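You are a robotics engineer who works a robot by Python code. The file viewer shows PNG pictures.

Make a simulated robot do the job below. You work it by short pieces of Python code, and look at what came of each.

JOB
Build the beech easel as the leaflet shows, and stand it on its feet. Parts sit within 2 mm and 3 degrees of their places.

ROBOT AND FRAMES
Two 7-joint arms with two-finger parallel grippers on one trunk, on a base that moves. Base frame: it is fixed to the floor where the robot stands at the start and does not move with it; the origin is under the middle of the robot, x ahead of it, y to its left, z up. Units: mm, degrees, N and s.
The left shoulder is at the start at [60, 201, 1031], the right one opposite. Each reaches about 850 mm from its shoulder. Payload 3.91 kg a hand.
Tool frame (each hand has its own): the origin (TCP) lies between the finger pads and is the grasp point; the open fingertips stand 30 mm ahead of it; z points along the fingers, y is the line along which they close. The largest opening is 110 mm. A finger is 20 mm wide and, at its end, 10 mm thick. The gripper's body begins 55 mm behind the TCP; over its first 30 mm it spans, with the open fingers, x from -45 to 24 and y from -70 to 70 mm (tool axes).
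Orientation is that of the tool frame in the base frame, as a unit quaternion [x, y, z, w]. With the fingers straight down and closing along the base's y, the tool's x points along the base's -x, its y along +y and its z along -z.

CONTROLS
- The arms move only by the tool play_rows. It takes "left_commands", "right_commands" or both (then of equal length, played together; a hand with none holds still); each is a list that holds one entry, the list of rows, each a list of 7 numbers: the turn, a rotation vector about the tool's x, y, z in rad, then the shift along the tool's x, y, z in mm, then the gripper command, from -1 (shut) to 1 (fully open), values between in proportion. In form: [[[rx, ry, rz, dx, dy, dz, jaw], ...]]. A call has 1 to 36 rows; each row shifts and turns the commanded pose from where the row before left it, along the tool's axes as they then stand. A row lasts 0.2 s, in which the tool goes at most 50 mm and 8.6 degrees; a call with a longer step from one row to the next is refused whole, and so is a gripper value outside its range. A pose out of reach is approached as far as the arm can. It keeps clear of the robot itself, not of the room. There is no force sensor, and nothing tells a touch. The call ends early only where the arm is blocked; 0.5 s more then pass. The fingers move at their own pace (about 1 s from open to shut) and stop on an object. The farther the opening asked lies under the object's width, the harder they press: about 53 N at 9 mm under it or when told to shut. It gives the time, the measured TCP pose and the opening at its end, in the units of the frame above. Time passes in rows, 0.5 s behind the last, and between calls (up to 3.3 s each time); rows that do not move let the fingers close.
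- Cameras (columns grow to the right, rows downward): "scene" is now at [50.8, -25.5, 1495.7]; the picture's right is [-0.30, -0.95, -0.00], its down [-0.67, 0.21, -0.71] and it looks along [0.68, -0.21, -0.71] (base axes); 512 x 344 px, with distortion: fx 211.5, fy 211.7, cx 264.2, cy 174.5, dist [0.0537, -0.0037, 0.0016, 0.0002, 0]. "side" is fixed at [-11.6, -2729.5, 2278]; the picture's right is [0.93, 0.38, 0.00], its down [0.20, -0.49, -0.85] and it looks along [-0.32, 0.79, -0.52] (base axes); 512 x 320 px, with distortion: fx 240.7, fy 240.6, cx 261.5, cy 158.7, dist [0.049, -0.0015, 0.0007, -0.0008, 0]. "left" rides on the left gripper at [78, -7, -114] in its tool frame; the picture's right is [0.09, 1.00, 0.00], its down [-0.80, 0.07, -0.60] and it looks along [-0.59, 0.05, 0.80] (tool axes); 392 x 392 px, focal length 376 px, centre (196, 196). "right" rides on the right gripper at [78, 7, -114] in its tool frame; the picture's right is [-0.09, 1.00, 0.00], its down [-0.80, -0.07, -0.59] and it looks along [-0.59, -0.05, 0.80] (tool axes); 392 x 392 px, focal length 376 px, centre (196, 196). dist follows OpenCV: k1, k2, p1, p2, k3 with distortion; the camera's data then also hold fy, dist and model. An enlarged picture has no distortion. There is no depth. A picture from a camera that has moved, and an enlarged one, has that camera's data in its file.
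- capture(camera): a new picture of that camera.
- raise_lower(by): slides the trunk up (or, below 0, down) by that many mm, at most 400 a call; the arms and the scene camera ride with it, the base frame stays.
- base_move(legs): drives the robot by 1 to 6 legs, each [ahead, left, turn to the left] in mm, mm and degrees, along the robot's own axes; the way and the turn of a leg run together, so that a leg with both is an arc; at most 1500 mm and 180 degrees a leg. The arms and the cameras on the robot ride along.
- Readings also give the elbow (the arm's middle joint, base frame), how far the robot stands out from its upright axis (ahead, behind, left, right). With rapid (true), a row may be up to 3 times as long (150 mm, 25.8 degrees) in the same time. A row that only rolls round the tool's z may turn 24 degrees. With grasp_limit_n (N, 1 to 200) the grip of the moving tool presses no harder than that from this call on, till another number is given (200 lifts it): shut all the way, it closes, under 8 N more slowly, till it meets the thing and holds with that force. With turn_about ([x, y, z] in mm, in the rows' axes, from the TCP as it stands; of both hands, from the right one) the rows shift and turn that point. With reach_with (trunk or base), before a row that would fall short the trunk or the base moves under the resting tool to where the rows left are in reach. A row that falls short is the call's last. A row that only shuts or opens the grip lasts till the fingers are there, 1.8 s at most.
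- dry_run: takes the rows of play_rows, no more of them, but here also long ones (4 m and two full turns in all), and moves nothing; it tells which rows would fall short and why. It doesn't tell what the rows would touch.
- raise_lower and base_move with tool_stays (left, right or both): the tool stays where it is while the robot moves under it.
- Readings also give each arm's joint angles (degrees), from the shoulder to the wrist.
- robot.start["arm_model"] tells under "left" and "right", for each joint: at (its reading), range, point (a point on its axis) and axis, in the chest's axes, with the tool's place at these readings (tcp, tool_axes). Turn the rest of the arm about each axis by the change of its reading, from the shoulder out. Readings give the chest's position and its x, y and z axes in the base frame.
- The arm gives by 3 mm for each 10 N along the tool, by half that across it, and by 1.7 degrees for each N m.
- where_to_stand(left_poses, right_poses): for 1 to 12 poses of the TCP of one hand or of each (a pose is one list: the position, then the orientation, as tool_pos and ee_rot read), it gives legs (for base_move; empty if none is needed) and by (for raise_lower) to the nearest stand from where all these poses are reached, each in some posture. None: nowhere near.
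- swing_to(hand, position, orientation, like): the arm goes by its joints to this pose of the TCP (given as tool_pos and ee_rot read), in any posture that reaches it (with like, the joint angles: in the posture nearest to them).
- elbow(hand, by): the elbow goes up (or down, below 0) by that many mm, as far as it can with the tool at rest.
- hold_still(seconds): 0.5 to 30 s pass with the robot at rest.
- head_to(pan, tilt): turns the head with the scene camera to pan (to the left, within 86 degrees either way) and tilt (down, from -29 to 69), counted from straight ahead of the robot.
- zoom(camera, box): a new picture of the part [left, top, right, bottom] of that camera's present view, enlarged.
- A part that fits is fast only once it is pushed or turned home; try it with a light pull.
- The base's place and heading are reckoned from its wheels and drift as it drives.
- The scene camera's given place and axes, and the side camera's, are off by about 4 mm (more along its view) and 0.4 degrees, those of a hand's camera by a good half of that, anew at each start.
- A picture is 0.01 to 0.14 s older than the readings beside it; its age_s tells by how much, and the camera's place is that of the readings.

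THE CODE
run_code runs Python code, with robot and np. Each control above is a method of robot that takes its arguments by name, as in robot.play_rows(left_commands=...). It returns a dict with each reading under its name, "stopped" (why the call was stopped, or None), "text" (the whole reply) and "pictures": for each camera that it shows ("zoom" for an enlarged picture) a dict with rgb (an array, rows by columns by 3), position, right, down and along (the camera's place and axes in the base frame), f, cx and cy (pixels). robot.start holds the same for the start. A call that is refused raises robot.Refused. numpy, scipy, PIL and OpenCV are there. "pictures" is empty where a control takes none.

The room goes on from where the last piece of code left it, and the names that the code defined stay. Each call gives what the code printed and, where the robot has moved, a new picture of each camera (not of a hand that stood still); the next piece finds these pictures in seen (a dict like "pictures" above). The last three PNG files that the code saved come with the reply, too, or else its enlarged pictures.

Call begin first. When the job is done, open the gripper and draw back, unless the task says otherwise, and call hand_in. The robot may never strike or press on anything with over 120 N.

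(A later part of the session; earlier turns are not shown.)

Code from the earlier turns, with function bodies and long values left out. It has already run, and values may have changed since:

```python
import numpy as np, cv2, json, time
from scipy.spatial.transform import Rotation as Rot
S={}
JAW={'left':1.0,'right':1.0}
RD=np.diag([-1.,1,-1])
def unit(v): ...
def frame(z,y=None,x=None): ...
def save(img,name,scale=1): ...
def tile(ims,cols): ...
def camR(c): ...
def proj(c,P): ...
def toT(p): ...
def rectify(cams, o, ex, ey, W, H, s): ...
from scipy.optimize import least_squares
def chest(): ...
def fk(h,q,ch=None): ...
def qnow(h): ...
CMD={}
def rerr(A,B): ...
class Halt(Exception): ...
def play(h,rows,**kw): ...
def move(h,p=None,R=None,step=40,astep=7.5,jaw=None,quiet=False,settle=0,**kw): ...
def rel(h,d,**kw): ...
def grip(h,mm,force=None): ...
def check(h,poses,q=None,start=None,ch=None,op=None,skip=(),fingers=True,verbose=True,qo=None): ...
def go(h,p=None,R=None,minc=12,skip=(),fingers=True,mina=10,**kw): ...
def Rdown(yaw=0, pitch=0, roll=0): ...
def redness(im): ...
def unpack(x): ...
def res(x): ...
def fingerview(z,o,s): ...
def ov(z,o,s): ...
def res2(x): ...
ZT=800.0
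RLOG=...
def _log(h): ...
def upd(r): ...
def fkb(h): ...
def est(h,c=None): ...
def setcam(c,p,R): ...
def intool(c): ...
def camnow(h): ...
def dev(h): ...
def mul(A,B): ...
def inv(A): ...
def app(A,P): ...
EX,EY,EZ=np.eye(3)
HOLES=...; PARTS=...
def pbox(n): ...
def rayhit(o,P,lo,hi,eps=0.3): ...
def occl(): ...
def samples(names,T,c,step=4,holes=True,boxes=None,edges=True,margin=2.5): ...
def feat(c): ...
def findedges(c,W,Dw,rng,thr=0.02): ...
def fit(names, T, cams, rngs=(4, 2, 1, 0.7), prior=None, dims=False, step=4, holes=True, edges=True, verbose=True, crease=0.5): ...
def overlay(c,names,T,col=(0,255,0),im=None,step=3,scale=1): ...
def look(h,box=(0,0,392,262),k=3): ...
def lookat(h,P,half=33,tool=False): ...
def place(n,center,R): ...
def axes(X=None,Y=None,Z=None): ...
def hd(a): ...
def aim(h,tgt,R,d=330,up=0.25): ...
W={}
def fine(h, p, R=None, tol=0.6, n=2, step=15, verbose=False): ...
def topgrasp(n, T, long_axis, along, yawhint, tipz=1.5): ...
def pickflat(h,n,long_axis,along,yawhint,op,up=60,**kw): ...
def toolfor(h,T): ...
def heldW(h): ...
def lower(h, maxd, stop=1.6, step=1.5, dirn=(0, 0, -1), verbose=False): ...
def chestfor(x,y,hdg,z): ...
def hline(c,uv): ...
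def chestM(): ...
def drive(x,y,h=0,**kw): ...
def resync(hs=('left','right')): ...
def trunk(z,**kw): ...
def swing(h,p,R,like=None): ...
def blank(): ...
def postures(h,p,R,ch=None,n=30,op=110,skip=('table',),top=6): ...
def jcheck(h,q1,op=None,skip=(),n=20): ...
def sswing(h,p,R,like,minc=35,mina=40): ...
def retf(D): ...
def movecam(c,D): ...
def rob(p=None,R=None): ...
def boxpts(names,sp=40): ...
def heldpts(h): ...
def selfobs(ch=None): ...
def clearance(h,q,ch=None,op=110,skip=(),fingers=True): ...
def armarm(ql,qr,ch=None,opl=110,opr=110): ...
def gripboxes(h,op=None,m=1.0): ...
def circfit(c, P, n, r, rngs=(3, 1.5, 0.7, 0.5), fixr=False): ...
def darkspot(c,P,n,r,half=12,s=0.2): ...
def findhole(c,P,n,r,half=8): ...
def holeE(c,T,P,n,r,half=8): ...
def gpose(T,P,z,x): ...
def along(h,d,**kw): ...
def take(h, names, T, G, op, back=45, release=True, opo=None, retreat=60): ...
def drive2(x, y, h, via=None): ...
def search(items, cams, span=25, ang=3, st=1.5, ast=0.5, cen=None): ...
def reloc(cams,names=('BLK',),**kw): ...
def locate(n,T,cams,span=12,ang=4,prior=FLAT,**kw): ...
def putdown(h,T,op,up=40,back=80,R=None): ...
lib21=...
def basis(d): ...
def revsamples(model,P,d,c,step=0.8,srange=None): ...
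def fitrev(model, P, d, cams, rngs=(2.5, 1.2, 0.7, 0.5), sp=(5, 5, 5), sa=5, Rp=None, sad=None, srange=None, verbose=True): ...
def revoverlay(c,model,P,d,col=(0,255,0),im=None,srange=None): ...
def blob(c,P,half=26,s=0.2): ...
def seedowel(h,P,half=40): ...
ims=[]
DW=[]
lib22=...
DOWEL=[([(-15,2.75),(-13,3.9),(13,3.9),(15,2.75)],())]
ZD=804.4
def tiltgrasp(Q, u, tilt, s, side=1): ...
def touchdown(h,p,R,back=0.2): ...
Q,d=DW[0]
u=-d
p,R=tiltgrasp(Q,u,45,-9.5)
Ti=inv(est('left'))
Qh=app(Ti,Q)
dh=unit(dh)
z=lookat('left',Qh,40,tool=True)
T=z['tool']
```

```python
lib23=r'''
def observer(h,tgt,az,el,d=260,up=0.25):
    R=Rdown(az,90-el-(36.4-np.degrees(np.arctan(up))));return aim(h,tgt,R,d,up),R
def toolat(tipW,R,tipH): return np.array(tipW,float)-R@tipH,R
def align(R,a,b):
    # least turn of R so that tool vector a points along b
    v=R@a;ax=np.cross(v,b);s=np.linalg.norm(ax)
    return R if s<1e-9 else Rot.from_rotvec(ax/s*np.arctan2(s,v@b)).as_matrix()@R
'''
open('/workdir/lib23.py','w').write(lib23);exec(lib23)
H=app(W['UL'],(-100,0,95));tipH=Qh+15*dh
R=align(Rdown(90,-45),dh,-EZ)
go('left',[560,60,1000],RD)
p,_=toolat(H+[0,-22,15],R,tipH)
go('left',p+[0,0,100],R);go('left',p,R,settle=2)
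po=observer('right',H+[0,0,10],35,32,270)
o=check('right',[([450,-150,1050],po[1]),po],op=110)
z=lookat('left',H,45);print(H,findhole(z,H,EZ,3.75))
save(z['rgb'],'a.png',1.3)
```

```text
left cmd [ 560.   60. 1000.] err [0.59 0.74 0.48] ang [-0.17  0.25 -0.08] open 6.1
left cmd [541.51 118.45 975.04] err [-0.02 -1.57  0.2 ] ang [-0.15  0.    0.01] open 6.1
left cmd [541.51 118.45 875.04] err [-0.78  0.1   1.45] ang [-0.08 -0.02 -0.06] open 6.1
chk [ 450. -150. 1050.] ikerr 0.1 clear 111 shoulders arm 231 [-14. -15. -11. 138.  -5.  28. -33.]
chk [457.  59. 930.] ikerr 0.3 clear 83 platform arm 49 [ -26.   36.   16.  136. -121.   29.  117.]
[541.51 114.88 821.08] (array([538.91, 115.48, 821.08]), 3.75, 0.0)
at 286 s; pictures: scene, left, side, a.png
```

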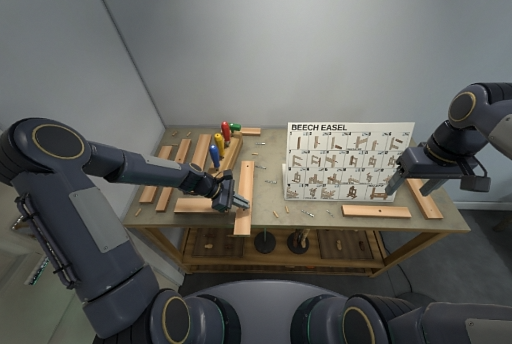

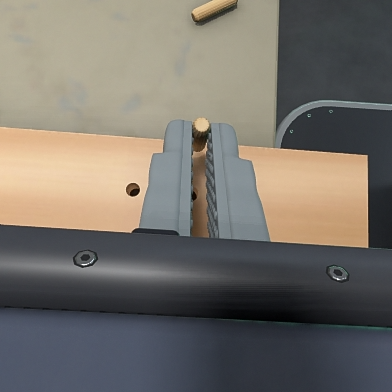

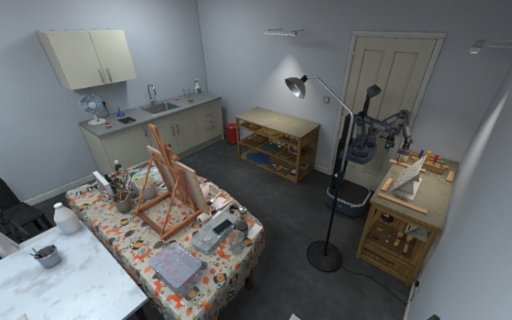

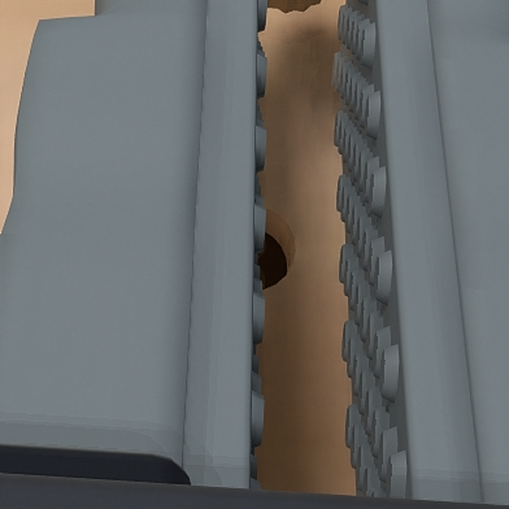

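```python
p,_=toolat(H+[0,22,8],R,tipH);go('left',p,R,settle=2);print(toT(S['left_elbow']),clearance('left',qnow('left'),op=6,skip=('table',)))
c=look('left');T=fit('UL',W['UL'],[c],prior=[3,3,.7,.1,.1,1]);H1=app(T,(-100,0,95))
z=lookat('left',H,33);print(H1,findhole(z,H1,EZ,3.75))
W['UL']=T;H=H1
p,_=toolat(H+[0,0,6],R,tipH);fine('left',p,R,verbose=True)
go('right',[450,-150,1050],po[1],jaw=110);go('right',*po,settle=2)
c=look('left');T=fit('UL',W['UL'],[c],prior=[3,3,.7,.1,.1,1]);print('own cam: tip-hole',app(c['tool'],tipH)-app(T,(-100,0,95)))
z2=lookat('right',H+[0,0,12],33);To=z2['other']
h2=findhole(z2,H,EZ,3.75);print(h2)
Q2,d2=fitrev(DOWEL,app(To,Qh),To[1]@dh,[z2],sp=(1.5,1.5,1.5),sa=2);print('obs: tip-hole',Q2+15*d2-h2[0],d2)
save(tile([z,revoverlay(z2,DOWEL,Q2,d2)],2),'a.png',1.4)
```

```text
left cmd [541.51 162.45 868.04] err [-0.84 -0.22 -0.84] ang [-0.08 -0.02 -0.07] open 6.1
[ 383.38  409.79 1263.1 ] (59.214263133736445, 'block:0')
fit ['UL'] d [ 0.05  0.36  0.24 -0.03 -0.04  0.06] sd [0.08 0.09 0.2  0.09 0.08 0.04] n 168 med 0.04 inl 0.98 
[541.55 115.16 821.27] (array([541.5 , 115.2 , 821.27]), np.float64(3.887193873118417), 1.0)
fine err [ 0.31 -1.19  1.28] [-0.12  0.   -0.05]
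right cmd [ 450. -150. 1050.] err [ 1.3   0.08 -0.24] ang [ 0.02 -0.25  0.08] open 109.7
right cmd [456.96  59.29 929.81] err [ 1.75  0.12 -2.44] ang [-0.13 -0.06 -0.06] open 109.7
fit ['UL'] d [ 0.01 -0.16  0.23  0.   -0.02 -0.06] sd [0.12 0.07 0.21 0.09 0.08 0.04] n 152 med 0.04 inl 0.98 
own cam: tip-hole [0.11 0.15 6.58]
(array([541.38, 115.11, 821.27]), np.float64(3.80296106325561), 1.0)
fitrev d [ 0.59  0.48 -0.09  0.22 -0.13] sd [0.91 0.58 0.65 1.13 0.81] n 71 med 0.03 inl 1.00
obs: tip-hole [0.46 0.53 7.03] [-0. -0. -1.]
at 294 s; pictures: scene, right, left, side, a.png
```

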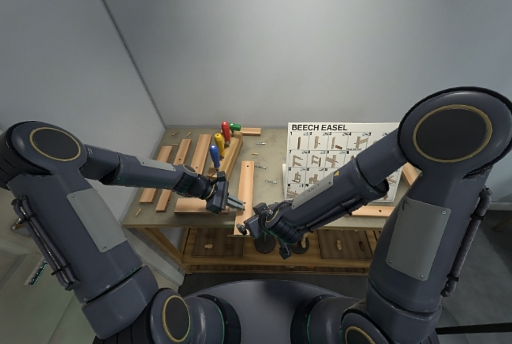

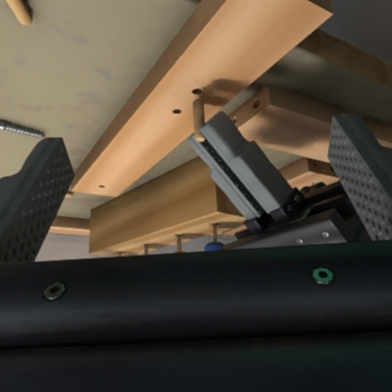

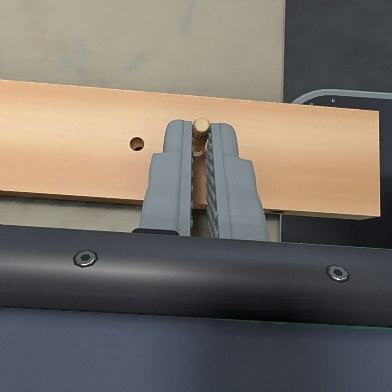

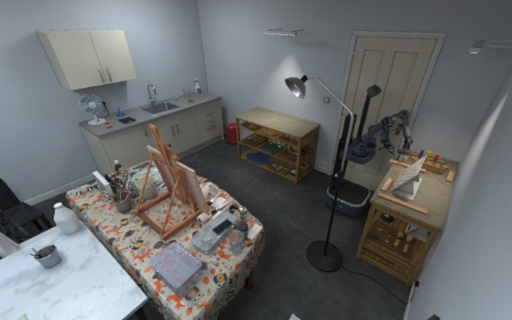

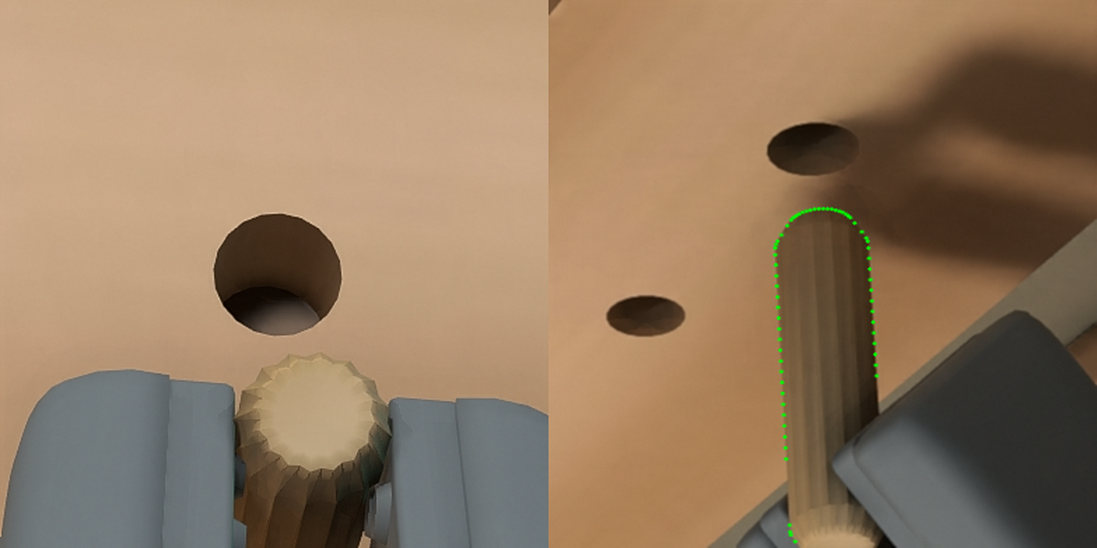

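```python
lib24=r'''
def push(h,dirn,maxtravel,maxgive,step=1.5,ref=None,verbose=True,tip=np.zeros(3)):
    # advance the command until the tip has gone maxtravel, or the arm gives by maxgive
    d=unit(dirn);p0=app(est(h),tip);c0=CMD[h][0].copy();out=[];t=0
    while True:
        play(h,[[0,0,0,*map(float,CMD[h][1].T@d*step),JAW[h]],[0,0,0,0,0,0,JAW[h]]]);t+=step
        v=app(est(h),tip)-p0;a=v@d;g=t-a;out.append((t,a,g,np.linalg.norm(v-a*d),np.linalg.norm(dev(h)[1])))
        if a>=maxtravel or g>=maxgive:break
    if verbose: print('cmd/went/give/side/ang:',' | '.join('%.1f %.1f %.1f %.1f %.1f'%o for o in out))
    return a,g
'''
open('/workdir/lib24.py','w').write(lib24);exec(lib24)
a,g=push('left',-EZ,6.7+8,6,step=1,tip=tipH)
z2=lookat('right',H+[0,0,12],33);To=z2['other']
Q2,d2=fitrev(DOWEL,app(To,Qh),To[1]@dh,[z2],sp=(1.5,1.5,1.5),sa=2,srange=(-15,5));print('tip-hole',Q2+15*d2-H,d2)
save(revoverlay(z2,DOWEL,Q2,d2),'a.png',1.4)
```

```text
cmd/went/give/side/ang: 1.0 0.7 0.3 0.2 0.3 | 2.0 1.5 0.5 0.4 0.2 | 3.0 2.6 0.4 0.9 0.2 | 4.0 3.6 0.4 0.2 0.2 | 5.0 4.1 0.9 0.7 0.3 | 6.0 4.6 1.4 0.5 0.3 | 7.0 6.8 0.2 1.2 0.3 | 8.0 6.8 1.2 1.2 0.3 | 9.0 8.5 0.5 1.5 0.2 | 10.0 8.9 1.1 0.7 0.3 | 11.0 9.6 1.4 1.1 0.2 | 12.0 10.1 1.9 1.5 0.3 | 13.0 11.1 1.9 1.3 0.4 | 14.0 11.4 2.6 1.8 0.4 | 15.0 12.1 2.9 0.9 0.5 | 16.0 12.2 3.8 1.7 0.6 | 17.0 13.3 3.7 1.5 0.6 | 18.0 13.8 4.2 1.3 0.7 | 19.0 14.7 4.3 1.9 0.8 | 20.0 15.2 4.8 1.5 0.9
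fitrev d [-0.28  0.87  0.48  0.6   0.72] sd [1.06 0.67 0.74 1.69 1.13] n 25 med 0.02 inl 0.96
tip-hole [-0.66 -0.41 -7.61] [-0.01 -0.   -1.  ]
at 305 s; pictures: scene, left, side, a.png
```

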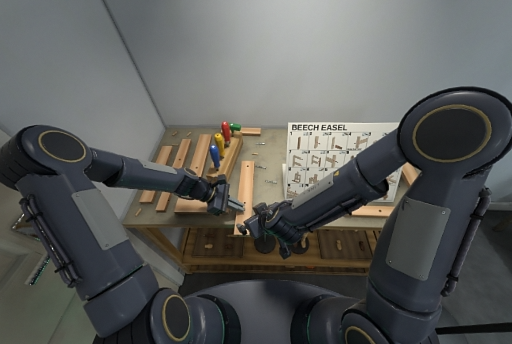

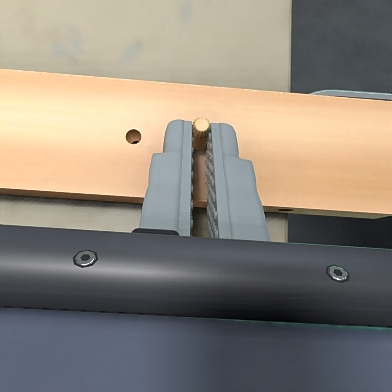

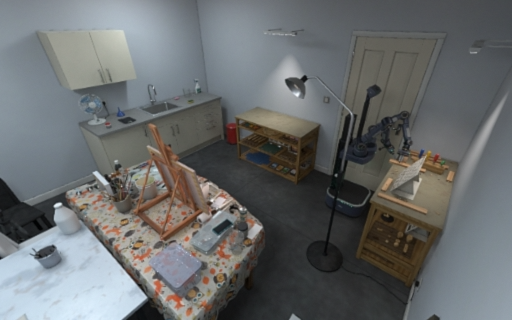

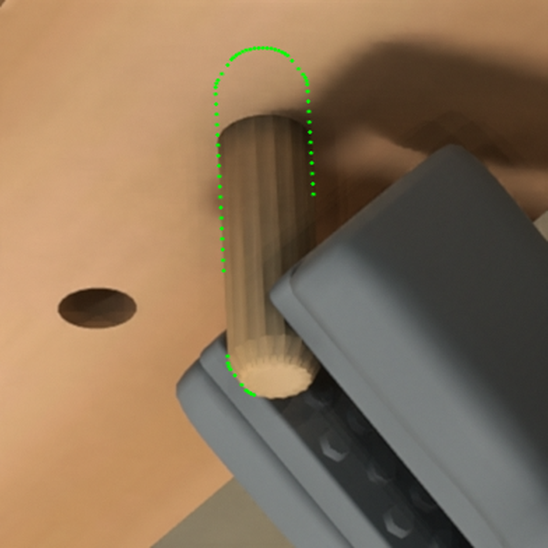

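```python
rel('left',[0,0,3.8],quiet=True);grip('left',24);along('left',-25,step=12,quiet=True)
Rv=Rdown(60)
go('left',H+[0,0,30+45],Rv,jaw=0)
fine('left',H+[0,0,30+26],Rv,verbose=True)
a,g=push('left',-EZ,14,13,step=1.5)
print('fingertip above face',est('left')[0][2]-30-H[2])
rel('left',[0,0,g+15],step=10)
z2=lookat('right',H+[0,0,12],33)
Q2,d2=fitrev(DOWEL,H+[0,0,3],-EZ,[z2],rngs=(4,2,1,.5),sp=(.2,.2,5),sa=1,srange=(-15,0));print('depth',H-(Q2+15*d2),d2)
save(revoverlay(z2,DOWEL,Q2,d2),'a.png',1.4)
```

```text
left opening 24.5
left cmd [541.55 115.16 896.27] err [ 1.34 -1.33  1.68] ang [-0.19  0.09  0.03] open 0.0
fine err [0.19 0.35 1.14] [ 0.31 -0.28  0.04]
cmd/went/give/side/ang: 1.5 1.4 0.1 0.9 0.4 | 3.0 3.6 -0.6 0.4 0.4 | 4.5 4.9 -0.4 0.3 0.3 | 6.0 6.0 0.0 0.5 0.3 | 7.5 6.0 1.5 0.5 0.4 | 9.0 6.3 2.7 0.3 0.4 | 10.5 5.4 5.1 1.0 0.4 | 12.0 6.7 5.3 0.9 0.3 | 13.5 7.1 6.4 1.3 0.3 | 15.0 7.4 7.6 1.6 0.4 | 16.5 9.0 7.5 1.3 0.2 | 18.0 9.8 8.2 0.7 0.2 | 19.5 10.4 9.1 0.4 0.3 | 21.0 10.5 10.5 0.8 0.3 | 22.5 10.4 12.1 0.7 0.3 | 24.0 10.9 13.1 0.8 0.3
fingertip above face 16.271569769717757
left cmd [542.03 117.59 882.08] err [ 0.24 -1.63  0.99] ang [-0.2  -0.15  0.05] open 0.0
fitrev d [-0.3   0.45 -1.75 -0.23 -0.33] sd [0.17 0.12 0.17 0.86 0.65] n 61 med 0.03 inl 1.00
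depth [ 0.24 -0.36 13.75] [ 0.   -0.01 -1.  ]
at 321 s; pictures: scene, left, side, a.png
```

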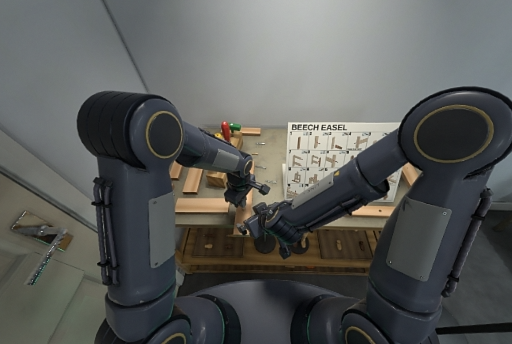

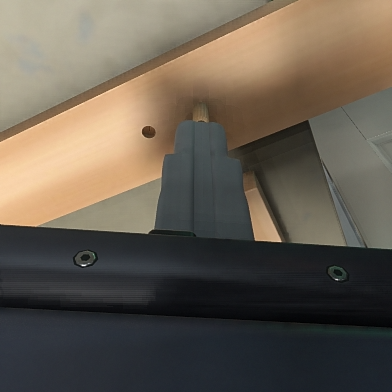

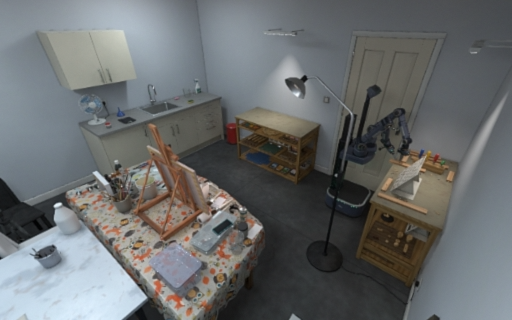

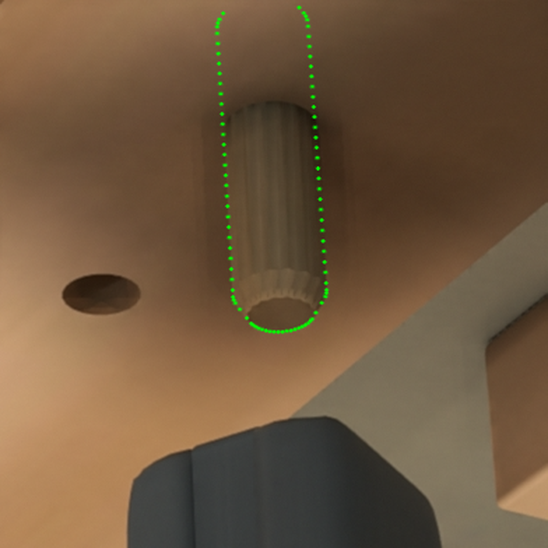

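```python
rel('left',[0,0,-12],step=6,quiet=True,settle=1)
a,g=push('left',-EZ,14,18,step=2)
print('fingertip above face',est('left')[0][2]-30-H[2])
rel('left',[0,0,g+15],step=10)
z2=lookat('right',H+[0,0,12],33)
Q2,d2=fitrev(DOWEL,H+[0,0,1.3],-EZ,[z2],rngs=(2,1,.5),sp=(.2,.2,5),sa=1,srange=(-15,0));print('depth',H-(Q2+15*d2),d2)
blank()
```

```text
cmd/went/give/side/ang: 2.0 2.4 -0.4 0.8 0.2 | 4.0 2.6 1.4 0.6 0.2 | 6.0 2.9 3.1 0.6 0.1 | 8.0 2.7 5.3 1.1 0.3 | 10.0 1.6 8.4 1.0 0.1 | 12.0 1.5 10.5 0.8 0.1 | 14.0 1.6 12.4 0.7 0.2 | 16.0 2.8 13.2 0.6 0.2 | 18.0 2.9 15.1 0.3 0.3 | 20.0 2.9 17.1 0.6 0.4 | 22.0 3.1 18.9 1.2 0.5
fingertip above face 16.610124486031054
left cmd [542.03 117.59 882.01] err [ 1.66 -2.98  0.38] ang [-0.16 -0.18  0.02] open 0.0
fitrev d [-0.27  0.41 -0.   -0.19 -0.28] sd [0.17 0.12 0.17 0.86 0.65] n 61 med 0.03 inl 1.00
depth [ 0.22 -0.33 13.7 ] [ 0. -0. -1.]
at 329 s; pictures: scene, side
```

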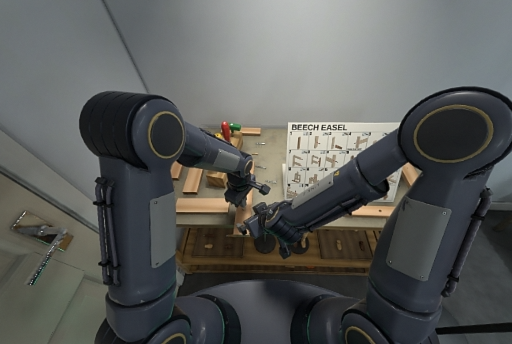

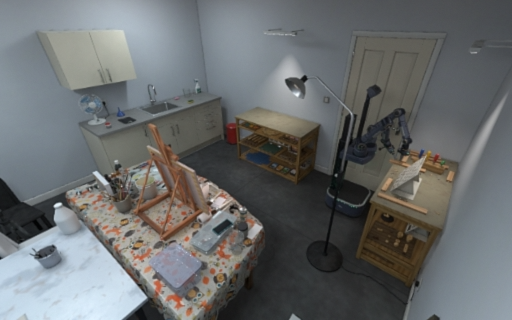

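```python
HOLES['LR']=[((s*100,0,95),(s,0,0),3.85) for s in (-1,1)]+[((s*100,0,125),(s,0,0),2.7) for s in (-1,1)]
go('left',[540,150,1000],Rdown(30),jaw=110)
go('right',[450,-100,1050],RD)
go('left',[450,400,1200],RD)
for yaw in (-90,90):
    p,R=topgrasp('LR',W['LR'],0,-30 if yaw<0 else 10,yaw);G=mul(inv(W['LR']),(p,R));pf,Rf=mul(W['UL'],G)
    print(yaw,pf)
    o=check('right',[([520,150,1080],Rdown(yaw/2)),(p+[0,0,150],R),(p,R),(p+[-20,-60,200],R),(pf+[0,0,120],Rf),(pf,Rf)],op=85,skip=('table',))
```

```text
left cmd [ 540.  150. 1000.] err [-0.07 -0.57 -0.29] ang [-0.15  0.16  0.07] open 110.0
right cmd [ 450. -100. 1050.] err [ 0.09 -3.23 -2.52] ang [ 0.18 -0.09  0.05] open 109.7
left cmd [ 450.  400. 1200.] err [ 1.01  1.39 -1.29] ang [-0.18  0.17  0.37] open 110.0
-90 [556.32  93.43 891.32]
chk [ 520.  150. 1080.] ikerr 0.0 clear 119 tools:f arm 97 [-36.  45.  18.  74. -26.  80. 105.]
chk [561. 244. 982.] ikerr 0.0 clear 55 tools:f arm 62 [-44.  67.   7.  54. -21.  75. 147.]
chk [561. 244. 832.] ikerr 0.0 clear 37 block:f arm 93 [-41.  80.   5.  59. -23.  58. 148.]
chk [ 541.  184. 1032.] ikerr 0.0 clear 39 block:f arm 90 [-42.  53.   8.  69. -20.  74. 146.]
chk [ 556.   93. 1011.] ikerr 0.1 clear 77 tools:f arm 107 [ 42.  80.  67. 106.   9.  26.  74.]
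chk [556.  93. 891.] ikerr 0.0 clear 32 leaf:75 arm 279 [45. 95. 58. 98.  2. 30. 63.]
90 [556.21  93.44 931.32]
chk [ 520.  150. 1080.] ikerr 0.0 clear 146 tools:f arm 134 [-28.  48.  32.  74. -35.  83.  21.]
chk [561. 284. 982.] ikerr 0.0 clear 66 tools:f arm 68 [-38.  78.  36.  42. -47.  86. -25.]
chk [561. 284. 832.] ikerr 0.0 clear 45 block:f arm 70 [-34.  89.  32.  47. -51.  71. -22.]
chk [ 541.  224. 1032.] ikerr 0.0 clear 47 block:f arm 81 [-32.  64.  38.  60. -45.  85. -21.]
chk [ 556.   93. 1051.] ikerr 0.0 clear 72 tools:f arm 113 [ 44.  89.  83. 107. -32.  28. -66.]
chk [556.  93. 931.] ikerr 0.0 clear 41 leaf:68 arm 258 [ 50. 105.  75. 102. -37.  33. -81.]
at 336 s; pictures: scene, right, left, side
```

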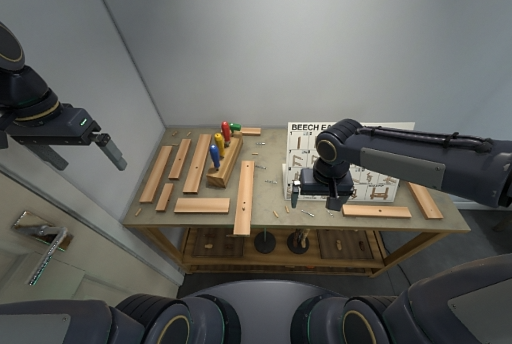

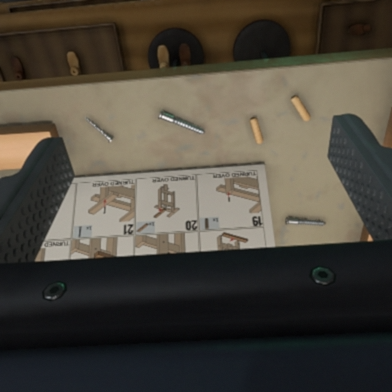

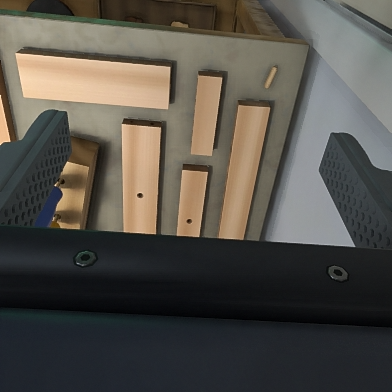

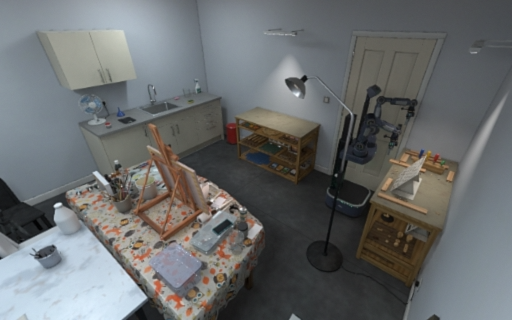

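```python
go('right',[520,150,1080],Rdown(-45),quiet=True)
p,R=topgrasp('LR',W['LR'],0,-30,-90)
go('right',p+[0,0,170],R,settle=2);print(qnow('right'))
c=look('right');W['LR']=locate('LR',W['LR'],[c])
save(overlay(c,'LR',W['LR']),'b.png',0.5)
pickflat('right','LR',0,-30,-90,85)
rel('right',[0,0,30],step=12,quiet=True)
go('right',p+[-30,-80,230],R,step=25)
pf,Rf=toolfor('right',W['UL'])
go('right',pf+[0,0,120],Rf,astep=6);print(qnow('right'))
go('right',pf+[0,0,26],Rf,step=20,settle=2);print(qnow('right'))
```

```text
right cmd [ 560.72  244.22 1001.5 ] err [ 0.63 -1.29 -3.44] ang [-0.22 -0.17 -0.24] open 109.7
[-44.6  65.5   7.3  54.2 -20.7  76.9 147. ]
search 0.5 [1.5 0.  0. ]
fit ['LR'] d [-0.17  0.12 -0.67  0.01  0.   -0.3 ] sd [0.08 0.2  0.36 0.1  0.1  0.08] n 65 med 0.03 inl 1.00 
right cmd [560.55 245.76 833.27] err [ 0.6  -0.72 -2.32] ang [-0.02  0.28  0.02] open 84.7
right opening 59.2
dev (array([ 0.4 , -1.16, -2.14]), array([-0.08,  0.13, -0.05]))
right cmd [ 530.72  164.22 1061.5 ] err [ 0.53 -1.13 -3.31] ang [-0.14 -0.11  0.12] open 59.2
right cmd [ 555.66   93.13 1011.58] err [-0.63 -1.54 -2.1 ] ang [-0.04  0.17 -0.4 ] open 59.2
[ 41.1  78.3  65.4 107.   14.   25.6  69.6]
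right cmd [555.66  93.13 917.58] err [ 0.83 -1.   -1.36] ang [-0.08  0.29 -0.37] open 59.2
[ 43.6  89.7  58.4 101.4   8.6  28.8  61.5]
at 355 s; pictures: scene, right, side, b.png
```

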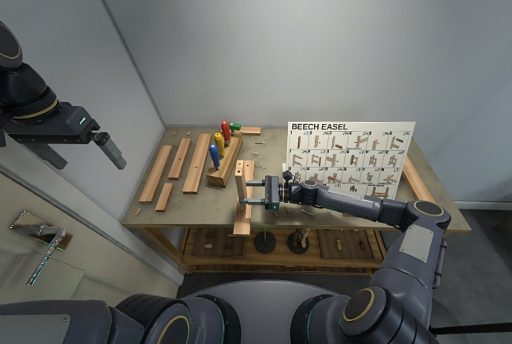

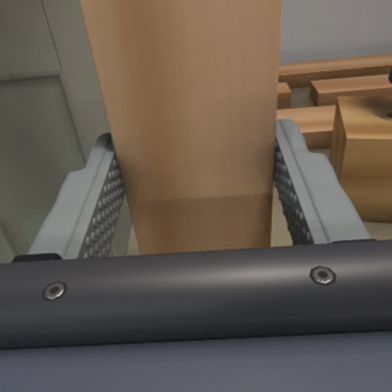

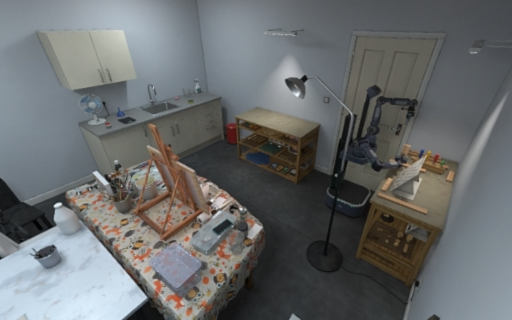

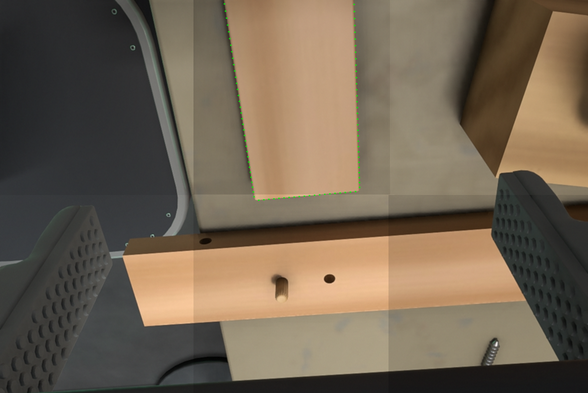

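```python
lib25=r'''
def relerr(Ta,Tb,P):
    # how far point P (easel coordinates) of Ta lies from that of Tb, and the turn between them
    return app(Ta,P)-app(Tb,P),rerr(Ta[1],Tb[1])
def correct(h,Tnow,Tgoal,gain=1.0,step=8):
    D=mul(Tgoal,inv(Tnow));p,R=mul(D,CMD[h])
    move(h,p,R,step=step,quiet=True,settle=2)
def shifted(T,v): return T[0]+np.array(v,float),T[1]
def crop(c,im,P,half):
    u,v=proj(c,P).astype(int);H,Wd=im.shape[:2];return im[max(0,v-half):min(H,v+half),max(0,u-half):min(Wd,u+half)]
'''
open('/workdir/lib25.py','w').write(lib25);exec(lib25)
J=app(W['UL'],(-100,0,110))
OV=[]
for az,el,d in ((-85,30,290),(-40,28,290)):
    po=observer('left',J+[0,0,25],az,el,d)
    if not OV: go('left',po[0]+[0,0,130],po[1],quiet=True)
    go('left',*po,settle=2);OV.append(look('left'))
for c in OV:
    Tu=fit('UL',W['UL'],[c],prior=[1.5,1.5,.7,.1,.1,.5]);Tl=fit('LR',heldW('right'),[c],prior=[1.5,1.5,1.5,1,1,1]);print(relerr(Tl,Tu,(-100,0,95)))
Tu=fit('UL',W['UL'],OV,prior=[1.5,1.5,.7,.1,.1,.5]);Tl=fit('LR',heldW('right'),OV,prior=[1.5,1.5,1.5,1,1,1]);print(relerr(Tl,Tu,(-100,0,95)))
save(tile([overlay(c,'UL',Tu,im=overlay(c,'LR',Tl,(0,255,255))) for c in OV],2),'a.png',0.7)
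print(holeE(OV[0],Tu,(-110,-28,45),(0,-1,0),3.9))
```

```text
left cmd [544.67 232.9  947.82] err [-2.48 -0.75  1.71] ang [-0.17 -0.15  0.1 ] open 110.0
left cmd [462.22 192.24 943.63] err [-0.55 -3.69 -0.72] ang [ 0.09  0.17 -0.2 ] open 110.0
fit ['UL'] d [ 0.01  1.98 -0.24 -0.09 -0.04 -0.11] sd [0.1  0.31 0.23 0.08 0.07 0.1 ] n 240 med 0.05 inl 0.92 
fit ['LR'] d [-1.77 -0.61  0.75 -0.21 -0.05  0.52] sd [0.14 0.67 0.29 0.52 0.1  0.33] n 78 med 0.05 inl 0.96 
(array([-1.48, -4.84, 25.44]), array([-0.16,  0.26,  0.29]))
fit ['UL'] d [-2.66  1.69 -0.78 -0.05  0.23 -0.28] sd [0.29 0.16 0.19 0.08 0.04 0.04] n 242 med 0.06 inl 0.95 
fit ['LR'] d [-0.96 -1.51 -0.9  -0.05 -0.19 -0.25] sd [0.68 0.55 0.64 0.28 0.35 0.31] n 74 med 0.03 inl 1.00 
(array([ 2.2 , -5.2 , 23.93]), array([-0.04, -0.15, -0.31]))
fit ['UL'] d [-0.03  2.06 -0.28 -0.04 -0.02 -0.06] sd [0.08 0.08 0.08 0.06 0.04 0.05] n 464 med 0.07 inl 0.91 
fit ['LR'] d [-1.76 -0.93 -0.14  0.02 -0.1  -0.38] sd [0.13 0.17 0.13 0.14 0.1  0.16] n 157 med 0.09 inl 0.89 
(array([-1.36, -4.52, 24.55]), array([ 0.02,  0.19, -0.67]))
(array([-109.91,  -28.  ,   50.25]), np.float64(3.82), 1.0)
at 362 s; pictures: scene, right, left, side, a.png
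```

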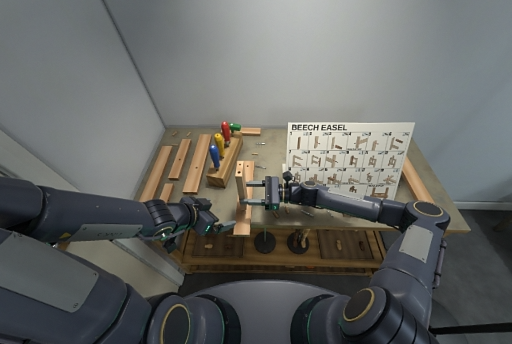

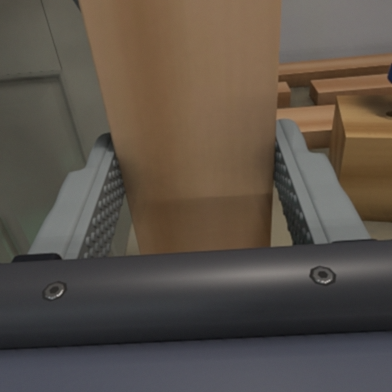

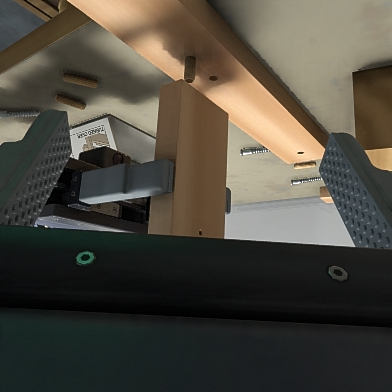

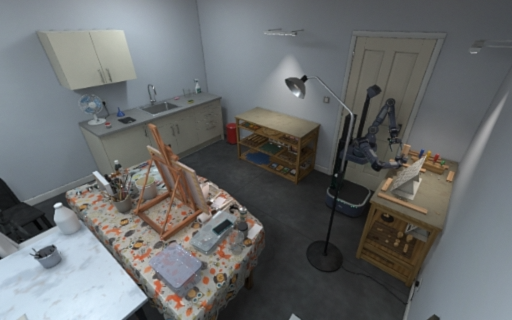

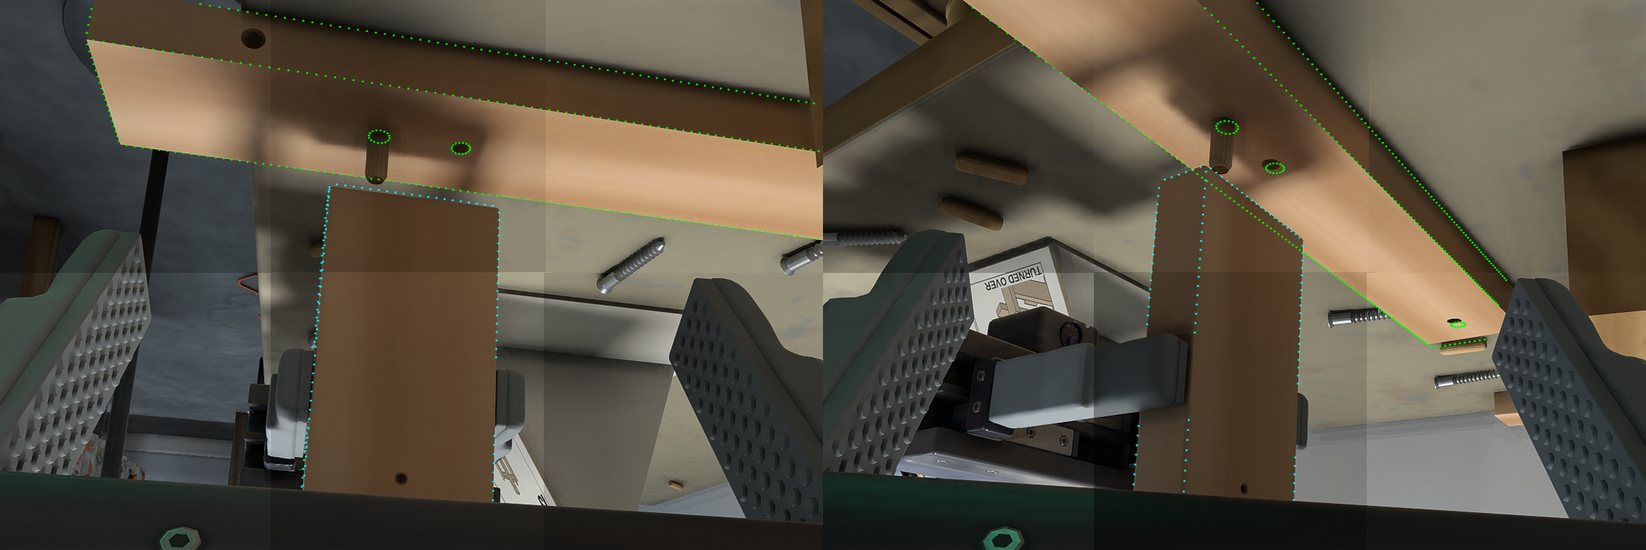

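```python
CH0=(np.zeros(3),np.eye(3))
def fkfeat(h,q):
    p,R,pts,ax=fk(h,q,CH0);cols=[]
    for i in range(7):
        a=ax[i];e1=unit(np.cross(a,(pts[min(i+2,6)]-pts[i]) if False else (ax[i+1] if i<6 else R[:,0])));e2=np.cross(a,e1)
        for w in (a,e1,e2): cols.append(np.r_[np.cross(w,p-pts[i])*np.radians(0.3),w*0.3])
        for w in (e1,e2): cols.append(np.r_[w*1.0,0,0,0])
    for w in np.eye(3): cols.append(np.r_[w*2,0,0,0]);cols.append(np.r_[R@w*1.0,0,0,0])
    ms=[(2.0,(pts[1]+pts[3])/2,1),(1.8,(pts[3]+pts[5])/2,3),(1.8,(pts[5]+p)/2,6)]
    for i in range(1,6):
        tq=sum(np.cross(c-pts[i],[0,0,-9.8*m])@ax[i] for m,c,k in ms if k>=i)/1000
        cols.append(np.r_[np.cross(ax[i],p-pts[i])*np.radians(0.02),ax[i]*0.02]*tq)
    return np.array(cols).T
for h in ('left','right'):
    L=RLOG[h];Y=np.array([np.r_[l[1],l[2]] for l in L]);F=np.array([fkfeat(h,l[0]) for l in L]);wt=np.array([1/.9]*3+[1/.09]*3)
    A=(F*wt[None,:,None]).reshape(-1,F.shape[2]);b=(Y*wt).ravel()
    x=np.linalg.solve(A.T@A+np.eye(A.shape[1]),A.T@b);r=Y-F@x
    print(h,len(L),'raw mean',Y.mean(0),'sd',Y.std(0),'res',r.std(0));print(x.round(1))
    print(np.c_[Y[-12:,:3],(F@x)[-12:,:3]])
for c in OV: print(c['tool'][0]-c['cmd'][0],c['tcp'][0]-c['cmd'][0],fk('left',c['q'],c['ch'])[0]-c['cmd'][0],c['q'])
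```

```text
left 109 raw mean [ 1.48 -0.67 -0.6   0.06  0.07  0.  ] sd [0.93 0.79 0.97 0.08 0.07 0.08] res [0.88 0.74 0.88 0.08 0.08 0.08]
[ 0.2 -0.1  0.1  0.9 -0.2  0.6 -0.2 -0.  -0.6  0.   0.  -0.1  0.2 -0.3  0.   0.2  0.  -0.   0.1 -0.6  0.   0.   0.1  0.1 -0.2 -0.2  0.   0.1  0.5  0.3 -0.1
 -0.  -0.   0.1 -0.   1.   0.  -0.5 -0.1  0.2  0.3 -0.3  0.3  0.   1.5 -0.5]
[[ 1.76 -0.15 -0.14  1.84 -0.4  -0.45]
 [ 1.87 -1.02 -0.23  1.83 -0.41 -0.44]
 [ 2.78 -0.81  0.44  1.83 -0.41 -0.44]
 [ 2.04 -1.36 -1.25  1.83 -0.41 -0.44]
 [ 1.12 -1.16 -1.34  1.83 -0.41 -0.43]
 [ 0.67  0.16  0.27  1.84 -0.4  -0.45]
 [ 1.71  0.29 -0.27  1.67 -0.51 -0.63]
 [ 1.44 -0.77 -0.66  1.54 -0.97 -0.61]
 [ 2.01 -1.06 -1.35  1.54 -0.98 -0.61]
 [ 1.94 -0.32  0.85  1.16 -0.78 -0.78]
 [ 1.39 -1.18 -0.66  0.9  -0.71 -0.65]
 [ 1.12 -0.44 -1.08  0.44 -0.72 -0.79]]
right 55 raw mean [ 1.69 -0.78 -0.63  0.05  0.1  -0.02] sd [0.95 0.84 0.79 0.06 0.07 0.08] res [0.78 0.66 0.75 0.06 0.06 0.07]
[ 0.1  0.2 -0.2  0.4  0.  -0.1 -0.1 -0.2 -0.5 -0.1  0.2  0.   0.1  0.   1.1 -0.1  0.2 -0.1  0.5 -0.3  0.1  0.1  0.5  0.9 -0.6  0.4  0.1 -0.1  0.5 -0.5  0.1
  0.   0.  -0.3  0.3  0.8 -0.3 -0.1 -0.3  0.1  0.5  0.1  0.4  0.5 -0.3 -0.4]
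[[ 1.12 -1.25 -0.31  2.01 -0.88 -0.71]
 [ 1.5  -0.78  1.29  1.45 -0.93 -0.53]
 [ 0.5   0.24 -0.59  0.88 -0.49 -0.55]
 [-0.22  0.23 -0.08  0.8  -0.37 -0.58]
 [ 0.98 -0.15 -0.12  0.78 -0.33 -0.59]
 [ 0.37 -1.23 -0.26  0.79 -0.33 -0.57]
 [-0.27 -0.02  0.1   0.78 -0.3  -0.57]
 [ 1.2  -0.89 -0.21  0.8  -0.34 -0.57]
 [-0.86 -1.42 -0.12  0.97 -0.62 -0.52]
 [ 1.85 -0.05  0.18  2.43 -0.32 -0.61]
 [ 2.81  0.36 -0.19  2.45 -0.38 -0.67]
 [ 2.44 -0.73 -0.87  2.45 -0.39 -0.68]]
[-1.8  -0.99  1.48] [-2.43 -1.13  1.38] [-3.83  0.03  2.04] [   3.1   27.9  -15.4  107.8   32.1   52.3 -124.7]
[ 0.1  -3.66 -0.6 ] [-0.7  -3.59 -0.93] [-1.82 -3.17  0.15] [   5.4   12.5   -2.1  144.6  113.6   12.4 -164.9]
at 362 s; pictures: none, as the robot has not moved
```

```python
import inspect
lib26=r'''
CH0=(np.zeros(3),np.eye(3))
def fkfeat(h,q):
    p,R,pts,ax=fk(h,q,CH0);cols=[]
    for i in range(7):
        a=ax[i];e1=unit(np.cross(a,(ax[i+1] if i<6 else R[:,0])));e2=np.cross(a,e1)
        for w in (a,e1,e2): cols.append(np.r_[np.cross(w,p-pts[i])*np.radians(0.15),w*0.15])
        for w in (e1,e2): cols.append(np.r_[w*0.7,0,0,0])
    for w in np.eye(3): cols.append(np.r_[w*2,0,0,0]);cols.append(np.r_[R@w*1.0,0,0,0])
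    ms=[(2.0,(pts[1]+pts[3])/2,1),(1.8,(pts[3]+pts[5])/2,3),(1.8,(pts[5]+p)/2,6)]
    for i in range(1,6):
        tq=sum(np.cross(c-pts[i],[0,0,-9.8*m])@ax[i] for m,c,k in ms if k>=i)/1000
        cols.append(np.r_[np.cross(ax[i],p-pts[i])*np.radians(0.02),ax[i]*0.02]*tq)
    return np.array(cols).T
FKN={'left':[0,None,None,None],'right':[0,None,None,None]}
def fkb(h):
    L=RLOG[h];N=FKN[h];wt=np.array([1/.9]*3+[1/.09]*3)
    if N[0]<len(L):
        for l in L[N[0]:]:
            A=fkfeat(h,l[0])*wt[:,None];b=np.r_[l[1],l[2]]*wt
            if N[1] is None:N[1]=np.eye(A.shape[1]);N[2]=np.zeros(A.shape[1])
            if np.abs(l[1]).max()<6: N[1]+=A.T@A;N[2]+=A.T@b
        N[0]=len(L);N[3]=np.linalg.solve(N[1],N[2])
    q=qnow(h);pf,Rf,_,_=fk(h,q);cR=chest()[1];y=fkfeat(h,q)@N[3]
    return pf+cR@y[:3],Rot.from_rotvec(np.radians(cR@y[3:])).as_matrix()@Rf
try: PEGS
except NameError: PEGS={k:[] for k in PARTS}    # (centre, outward direction, height) of the dowels standing in a part
def allsamples(names,T,c,step=4,others=(),holes=True):
    P,D,K=samples(names,T,c,step,holes);w=np.array([0.5 if k[4] else 1. for k in K])
    for n in names:
        for ce,no,ht in PEGS.get(n,[]):
            ce=np.array(ce,float);no=np.array(no,float)
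            if len(P):
                keep=np.linalg.norm(P-ce,axis=1)>4.6;P,D,w=P[keep],D[keep],w[keep]
            Q,Dq,F=revsamples(DOWEL,app(T,ce+no*(ht-15)),T[1]@no,c,1.2,(15-ht+1.5,16))
            if len(Q):
                Qe=app(inv(T),app(T,ce+no*(ht-15))+Q@F.T);De=Dq@F.T@T[1];o=app(inv(T),c['position']);ok=np.ones(len(Qe),bool)
                for m in names: ok&=~rayhit(o,Qe,*pbox(m))
                P=np.vstack([P,Qe[ok]]);D=np.vstack([D,De[ok]]);w=np.r_[w,np.full(ok.sum(),0.8)]
    if len(P):
        Wp=app(T,P);ok=np.ones(len(P),bool)
        for nn,TT in others:
            Ti=inv(TT)
            for m in nn: ok&=~rayhit(app(Ti,c['position']),app(Ti,Wp),*pbox(m))
        P,D,w=P[ok],D[ok],w[ok]
    return P,D,w
def fitmulti(objs,cams,rngs=(3,1.5,0.8,0.6),cs=(0.7,0.08),step=4,verbose=True,holes=True):
    # objs: (names,T,prior); every view may shift a little
    objs=[([n] if isinstance(n,str) else list(n),T,np.array(p,float)) for n,T,p in objs];no=len(objs);nc=len(cams)
    ces=[]
    for n,T,p in objs:
        al=np.vstack([pbox(m) for m in n]);ces.append(app(T,(al.min(0)+al.max(0))/2))
    sg=np.concatenate([o[2] for o in objs]+[np.r_[[cs[0]]*3,[cs[1]]*3]]*nc);x=np.zeros(len(sg))
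    def dl(v,ce):
        R=Rot.from_rotvec(np.radians(v[3:])).as_matrix();return ce-R@ce+v[:3],R
    def mk(x):
        return [mul(dl(x[6*i:6*i+6],ces[i]),objs[i][1]) for i in range(no)],[dl(x[6*(no+j):6*(no+j)+6],cams[j]['position']) for j in range(nc)]
    for c in cams: feat(c)
    for rng in rngs:
        Ts,Ds=mk(x);ob=[]
        for j,c0 in enumerate(cams):
            c=movecam(c0,Ds[j])
            for i in range(no):
                P,D,w=allsamples(objs[i][0],Ts[i],c,step,[(objs[k][0],Ts[k]) for k in range(no) if k!=i],holes)
                if len(P)==0:continue
                e,n,ok,ppm,g=findedges(c,app(Ts[i],P),D@Ts[i][1].T,rng)
                ob.append((j,i,P[ok],e[ok],n[ok],ppm[ok],(w*np.minimum(1,g/0.06))[ok]))
        CR=[camR(c) for c in cams]
        def rs(x):
            Ts,Ds=mk(x);r=[]
            for j,i,P,e,n,ppm,w in ob:
                c=cams[j];Q=(app(mul(inv(Ds[j]),Ts[i]),P)-c['position'])@CR[j];uv=Q[:,:2]/Q[:,2:]*c['f']+[c['cx'],c['cy']]
                r.append(((uv-e)*n).sum(1)/ppm*w)
            return r
        sc=max(0.12,rng/5)
        def ff(x):
            r=np.concatenate(rs(x))/sc;return np.r_[np.sign(r)*np.sqrt(np.log1p(r*r))*0.4,x/sg]
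        so=least_squares(ff,x,max_nfev=20);x=so.x
    Ts,Ds=mk(x);r=rs(x)
    if verbose:
        for i in range(no):
            rr=np.concatenate([a for a,o in zip(r,ob) if o[1]==i] or [np.zeros(1)]);print('  obj',objs[i][0],'d',x[6*i:6*i+6],'n',len(rr),'med %.2f inl %.2f'%(np.median(abs(rr)),np.mean(abs(rr)<0.35)))
        print('  cams',[x[6*(no+j):6*(no+j)+6].round(2).tolist() for j in range(nc)])
    return Ts,[movecam(c,D) for c,D in zip(cams,Ds)]
def show(c,objs,scale=1):
    im=c['rgb'].copy();cols=[(0,255,0),(0,255,255),(255,255,0),(255,0,255)];objs=[([n] if isinstance(n,str) else list(n),T) for n,T,*_ in objs]
    for i,(n,T) in enumerate(objs):
        P,D,w=allsamples(n,T,c,3,[o for k,o in enumerate(objs) if k!=i])
        if len(P):
            for u in proj(c,app(T,P))-.5: cv2.circle(im,tuple((u*16).astype(int).tolist()),14,cols[i%4],-1,cv2.LINE_AA,4)
    return im if scale==1 else cv2.resize(im,None,fx=scale,fy=scale,interpolation=cv2.INTER_AREA)
ONT=[2,2,.6,.08,.08,1]; INH=[1.5,1.5,1.5,.8,.8,.8]
'''
open('/workdir/lib26.py','w').write(lib26);exec(lib26)
HOLES['UL'].append(((-110,-28,50),(0,-1,0),3.85));HOLES['UR'].append(((110,-28,50),(0,-1,0),3.85))
PEGS['UL']=[((-100,0,95),(1,0,0),16.2)]
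PARTS['LE']=[[-150,-74,42],[150,-28,58]]
t0=time.time()
(Tu,Tl),cc=fitmulti([('UL',W['UL'],ONT),('LR',heldW('right'),INH)],OV);print(relerr(Tl,Tu,(-100,0,95)),time.time()-t0)
print(holeE(cc[1],Tu,(-100,0,310),(1,0,0),3.85),holeE(cc[0],Tl,(0,-10,110),(0,-1,0),1.5))
save(tile([show(c,[('UL',Tu),('LR',Tl)]) for c in cc],2),'a.png',0.7)
```

```text
obj ['UL'] d [-0.68  1.46 -0.56 -0.11  0.06 -0.22] n 560 med 0.07 inl 0.89
  obj ['LR'] d [-2.24 -0.13  1.61  0.25  0.08  0.15] n 178 med 0.10 inl 0.88
  cams [[-0.24, 0.13, 0.28, 0.02, 0.05, -0.04], [0.82, -0.28, 0.12, 0.06, -0.14, 0.04]]
(array([-1.4 , -3.24, 26.26]), array([0.33, 0.27, 0.02])) 1.2610831260681152
(array([-100.  ,   -0.25,  308.91]), np.float64(3.09), 0.77) (array([ -1.28, -10.  , 110.1 ]), np.float64(1.42), 1.0)
at 362 s; pictures: a.png
```

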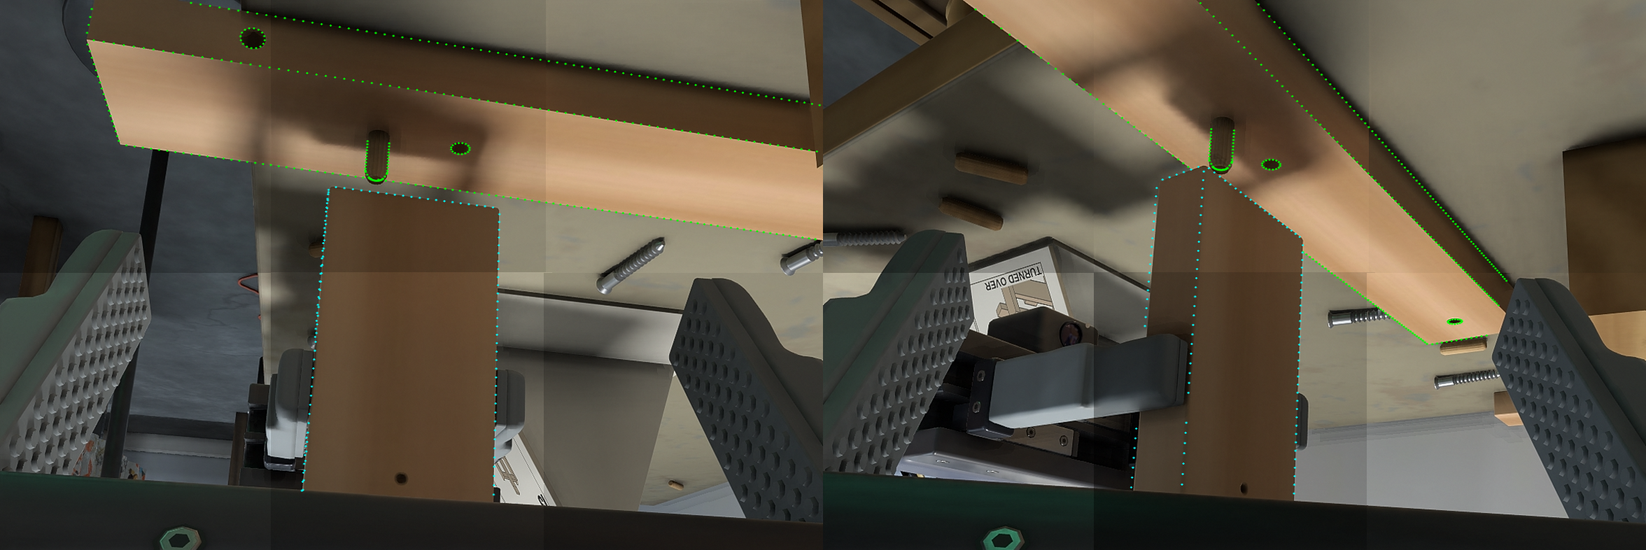

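```python
HOLES['LR'].append(((0,-10,110),(0,-1,0),1.45))
T1=fit('LR',Tl,cc,rngs=(1.5,1,.7),prior=INH,dims=True)
T2=fit('UL',Tu,cc,rngs=(1.5,1,.7),prior=ONT,dims=True)
(Tu,Tl),cc=fitmulti([('UL',W['UL'],ONT),('LR',heldW('right'),INH)],OV);print(relerr(Tl,Tu,(-100,0,95)))
save(tile([crop(c,np.clip(show(c,[('UL',Tu),('LR',Tl)])*1.6,0,255).astype(np.uint8),app(Tl,(-90,0,105)),150) for c in cc],2),'a.png',2.6)
```

```text
fit ['LR'] d [-0.    0.26 -1.29  0.29  0.06  0.05] sd [0.08 0.14 0.11 0.12 0.08 0.17] n 200 med 0.07 inl 0.94 dims [197.16  19.    59.79]
fit ['UL'] d [ 0.09 -0.17 -0.22 -0.    0.01  0.  ] sd [0.16 0.1  0.1  0.07 0.03 0.03] n 494 med 0.04 inl 0.94 dims [ 20.3   56.04 340.05]
  obj ['UL'] d [-0.67  1.4  -0.58 -0.11  0.06 -0.22] n 560 med 0.07 inl 0.88
  obj ['LR'] d [-2.22 -0.09  1.5   0.14  0.08  0.12] n 205 med 0.12 inl 0.84
  cams [[-0.25, 0.15, 0.34, 0.03, 0.04, -0.04], [0.82, -0.3, 0.11, 0.05, -0.13, 0.04]]
(array([-1.38, -3.35, 26.16]), array([ 0.22,  0.26, -0.01]))
at 362 s; pictures: a.png
```

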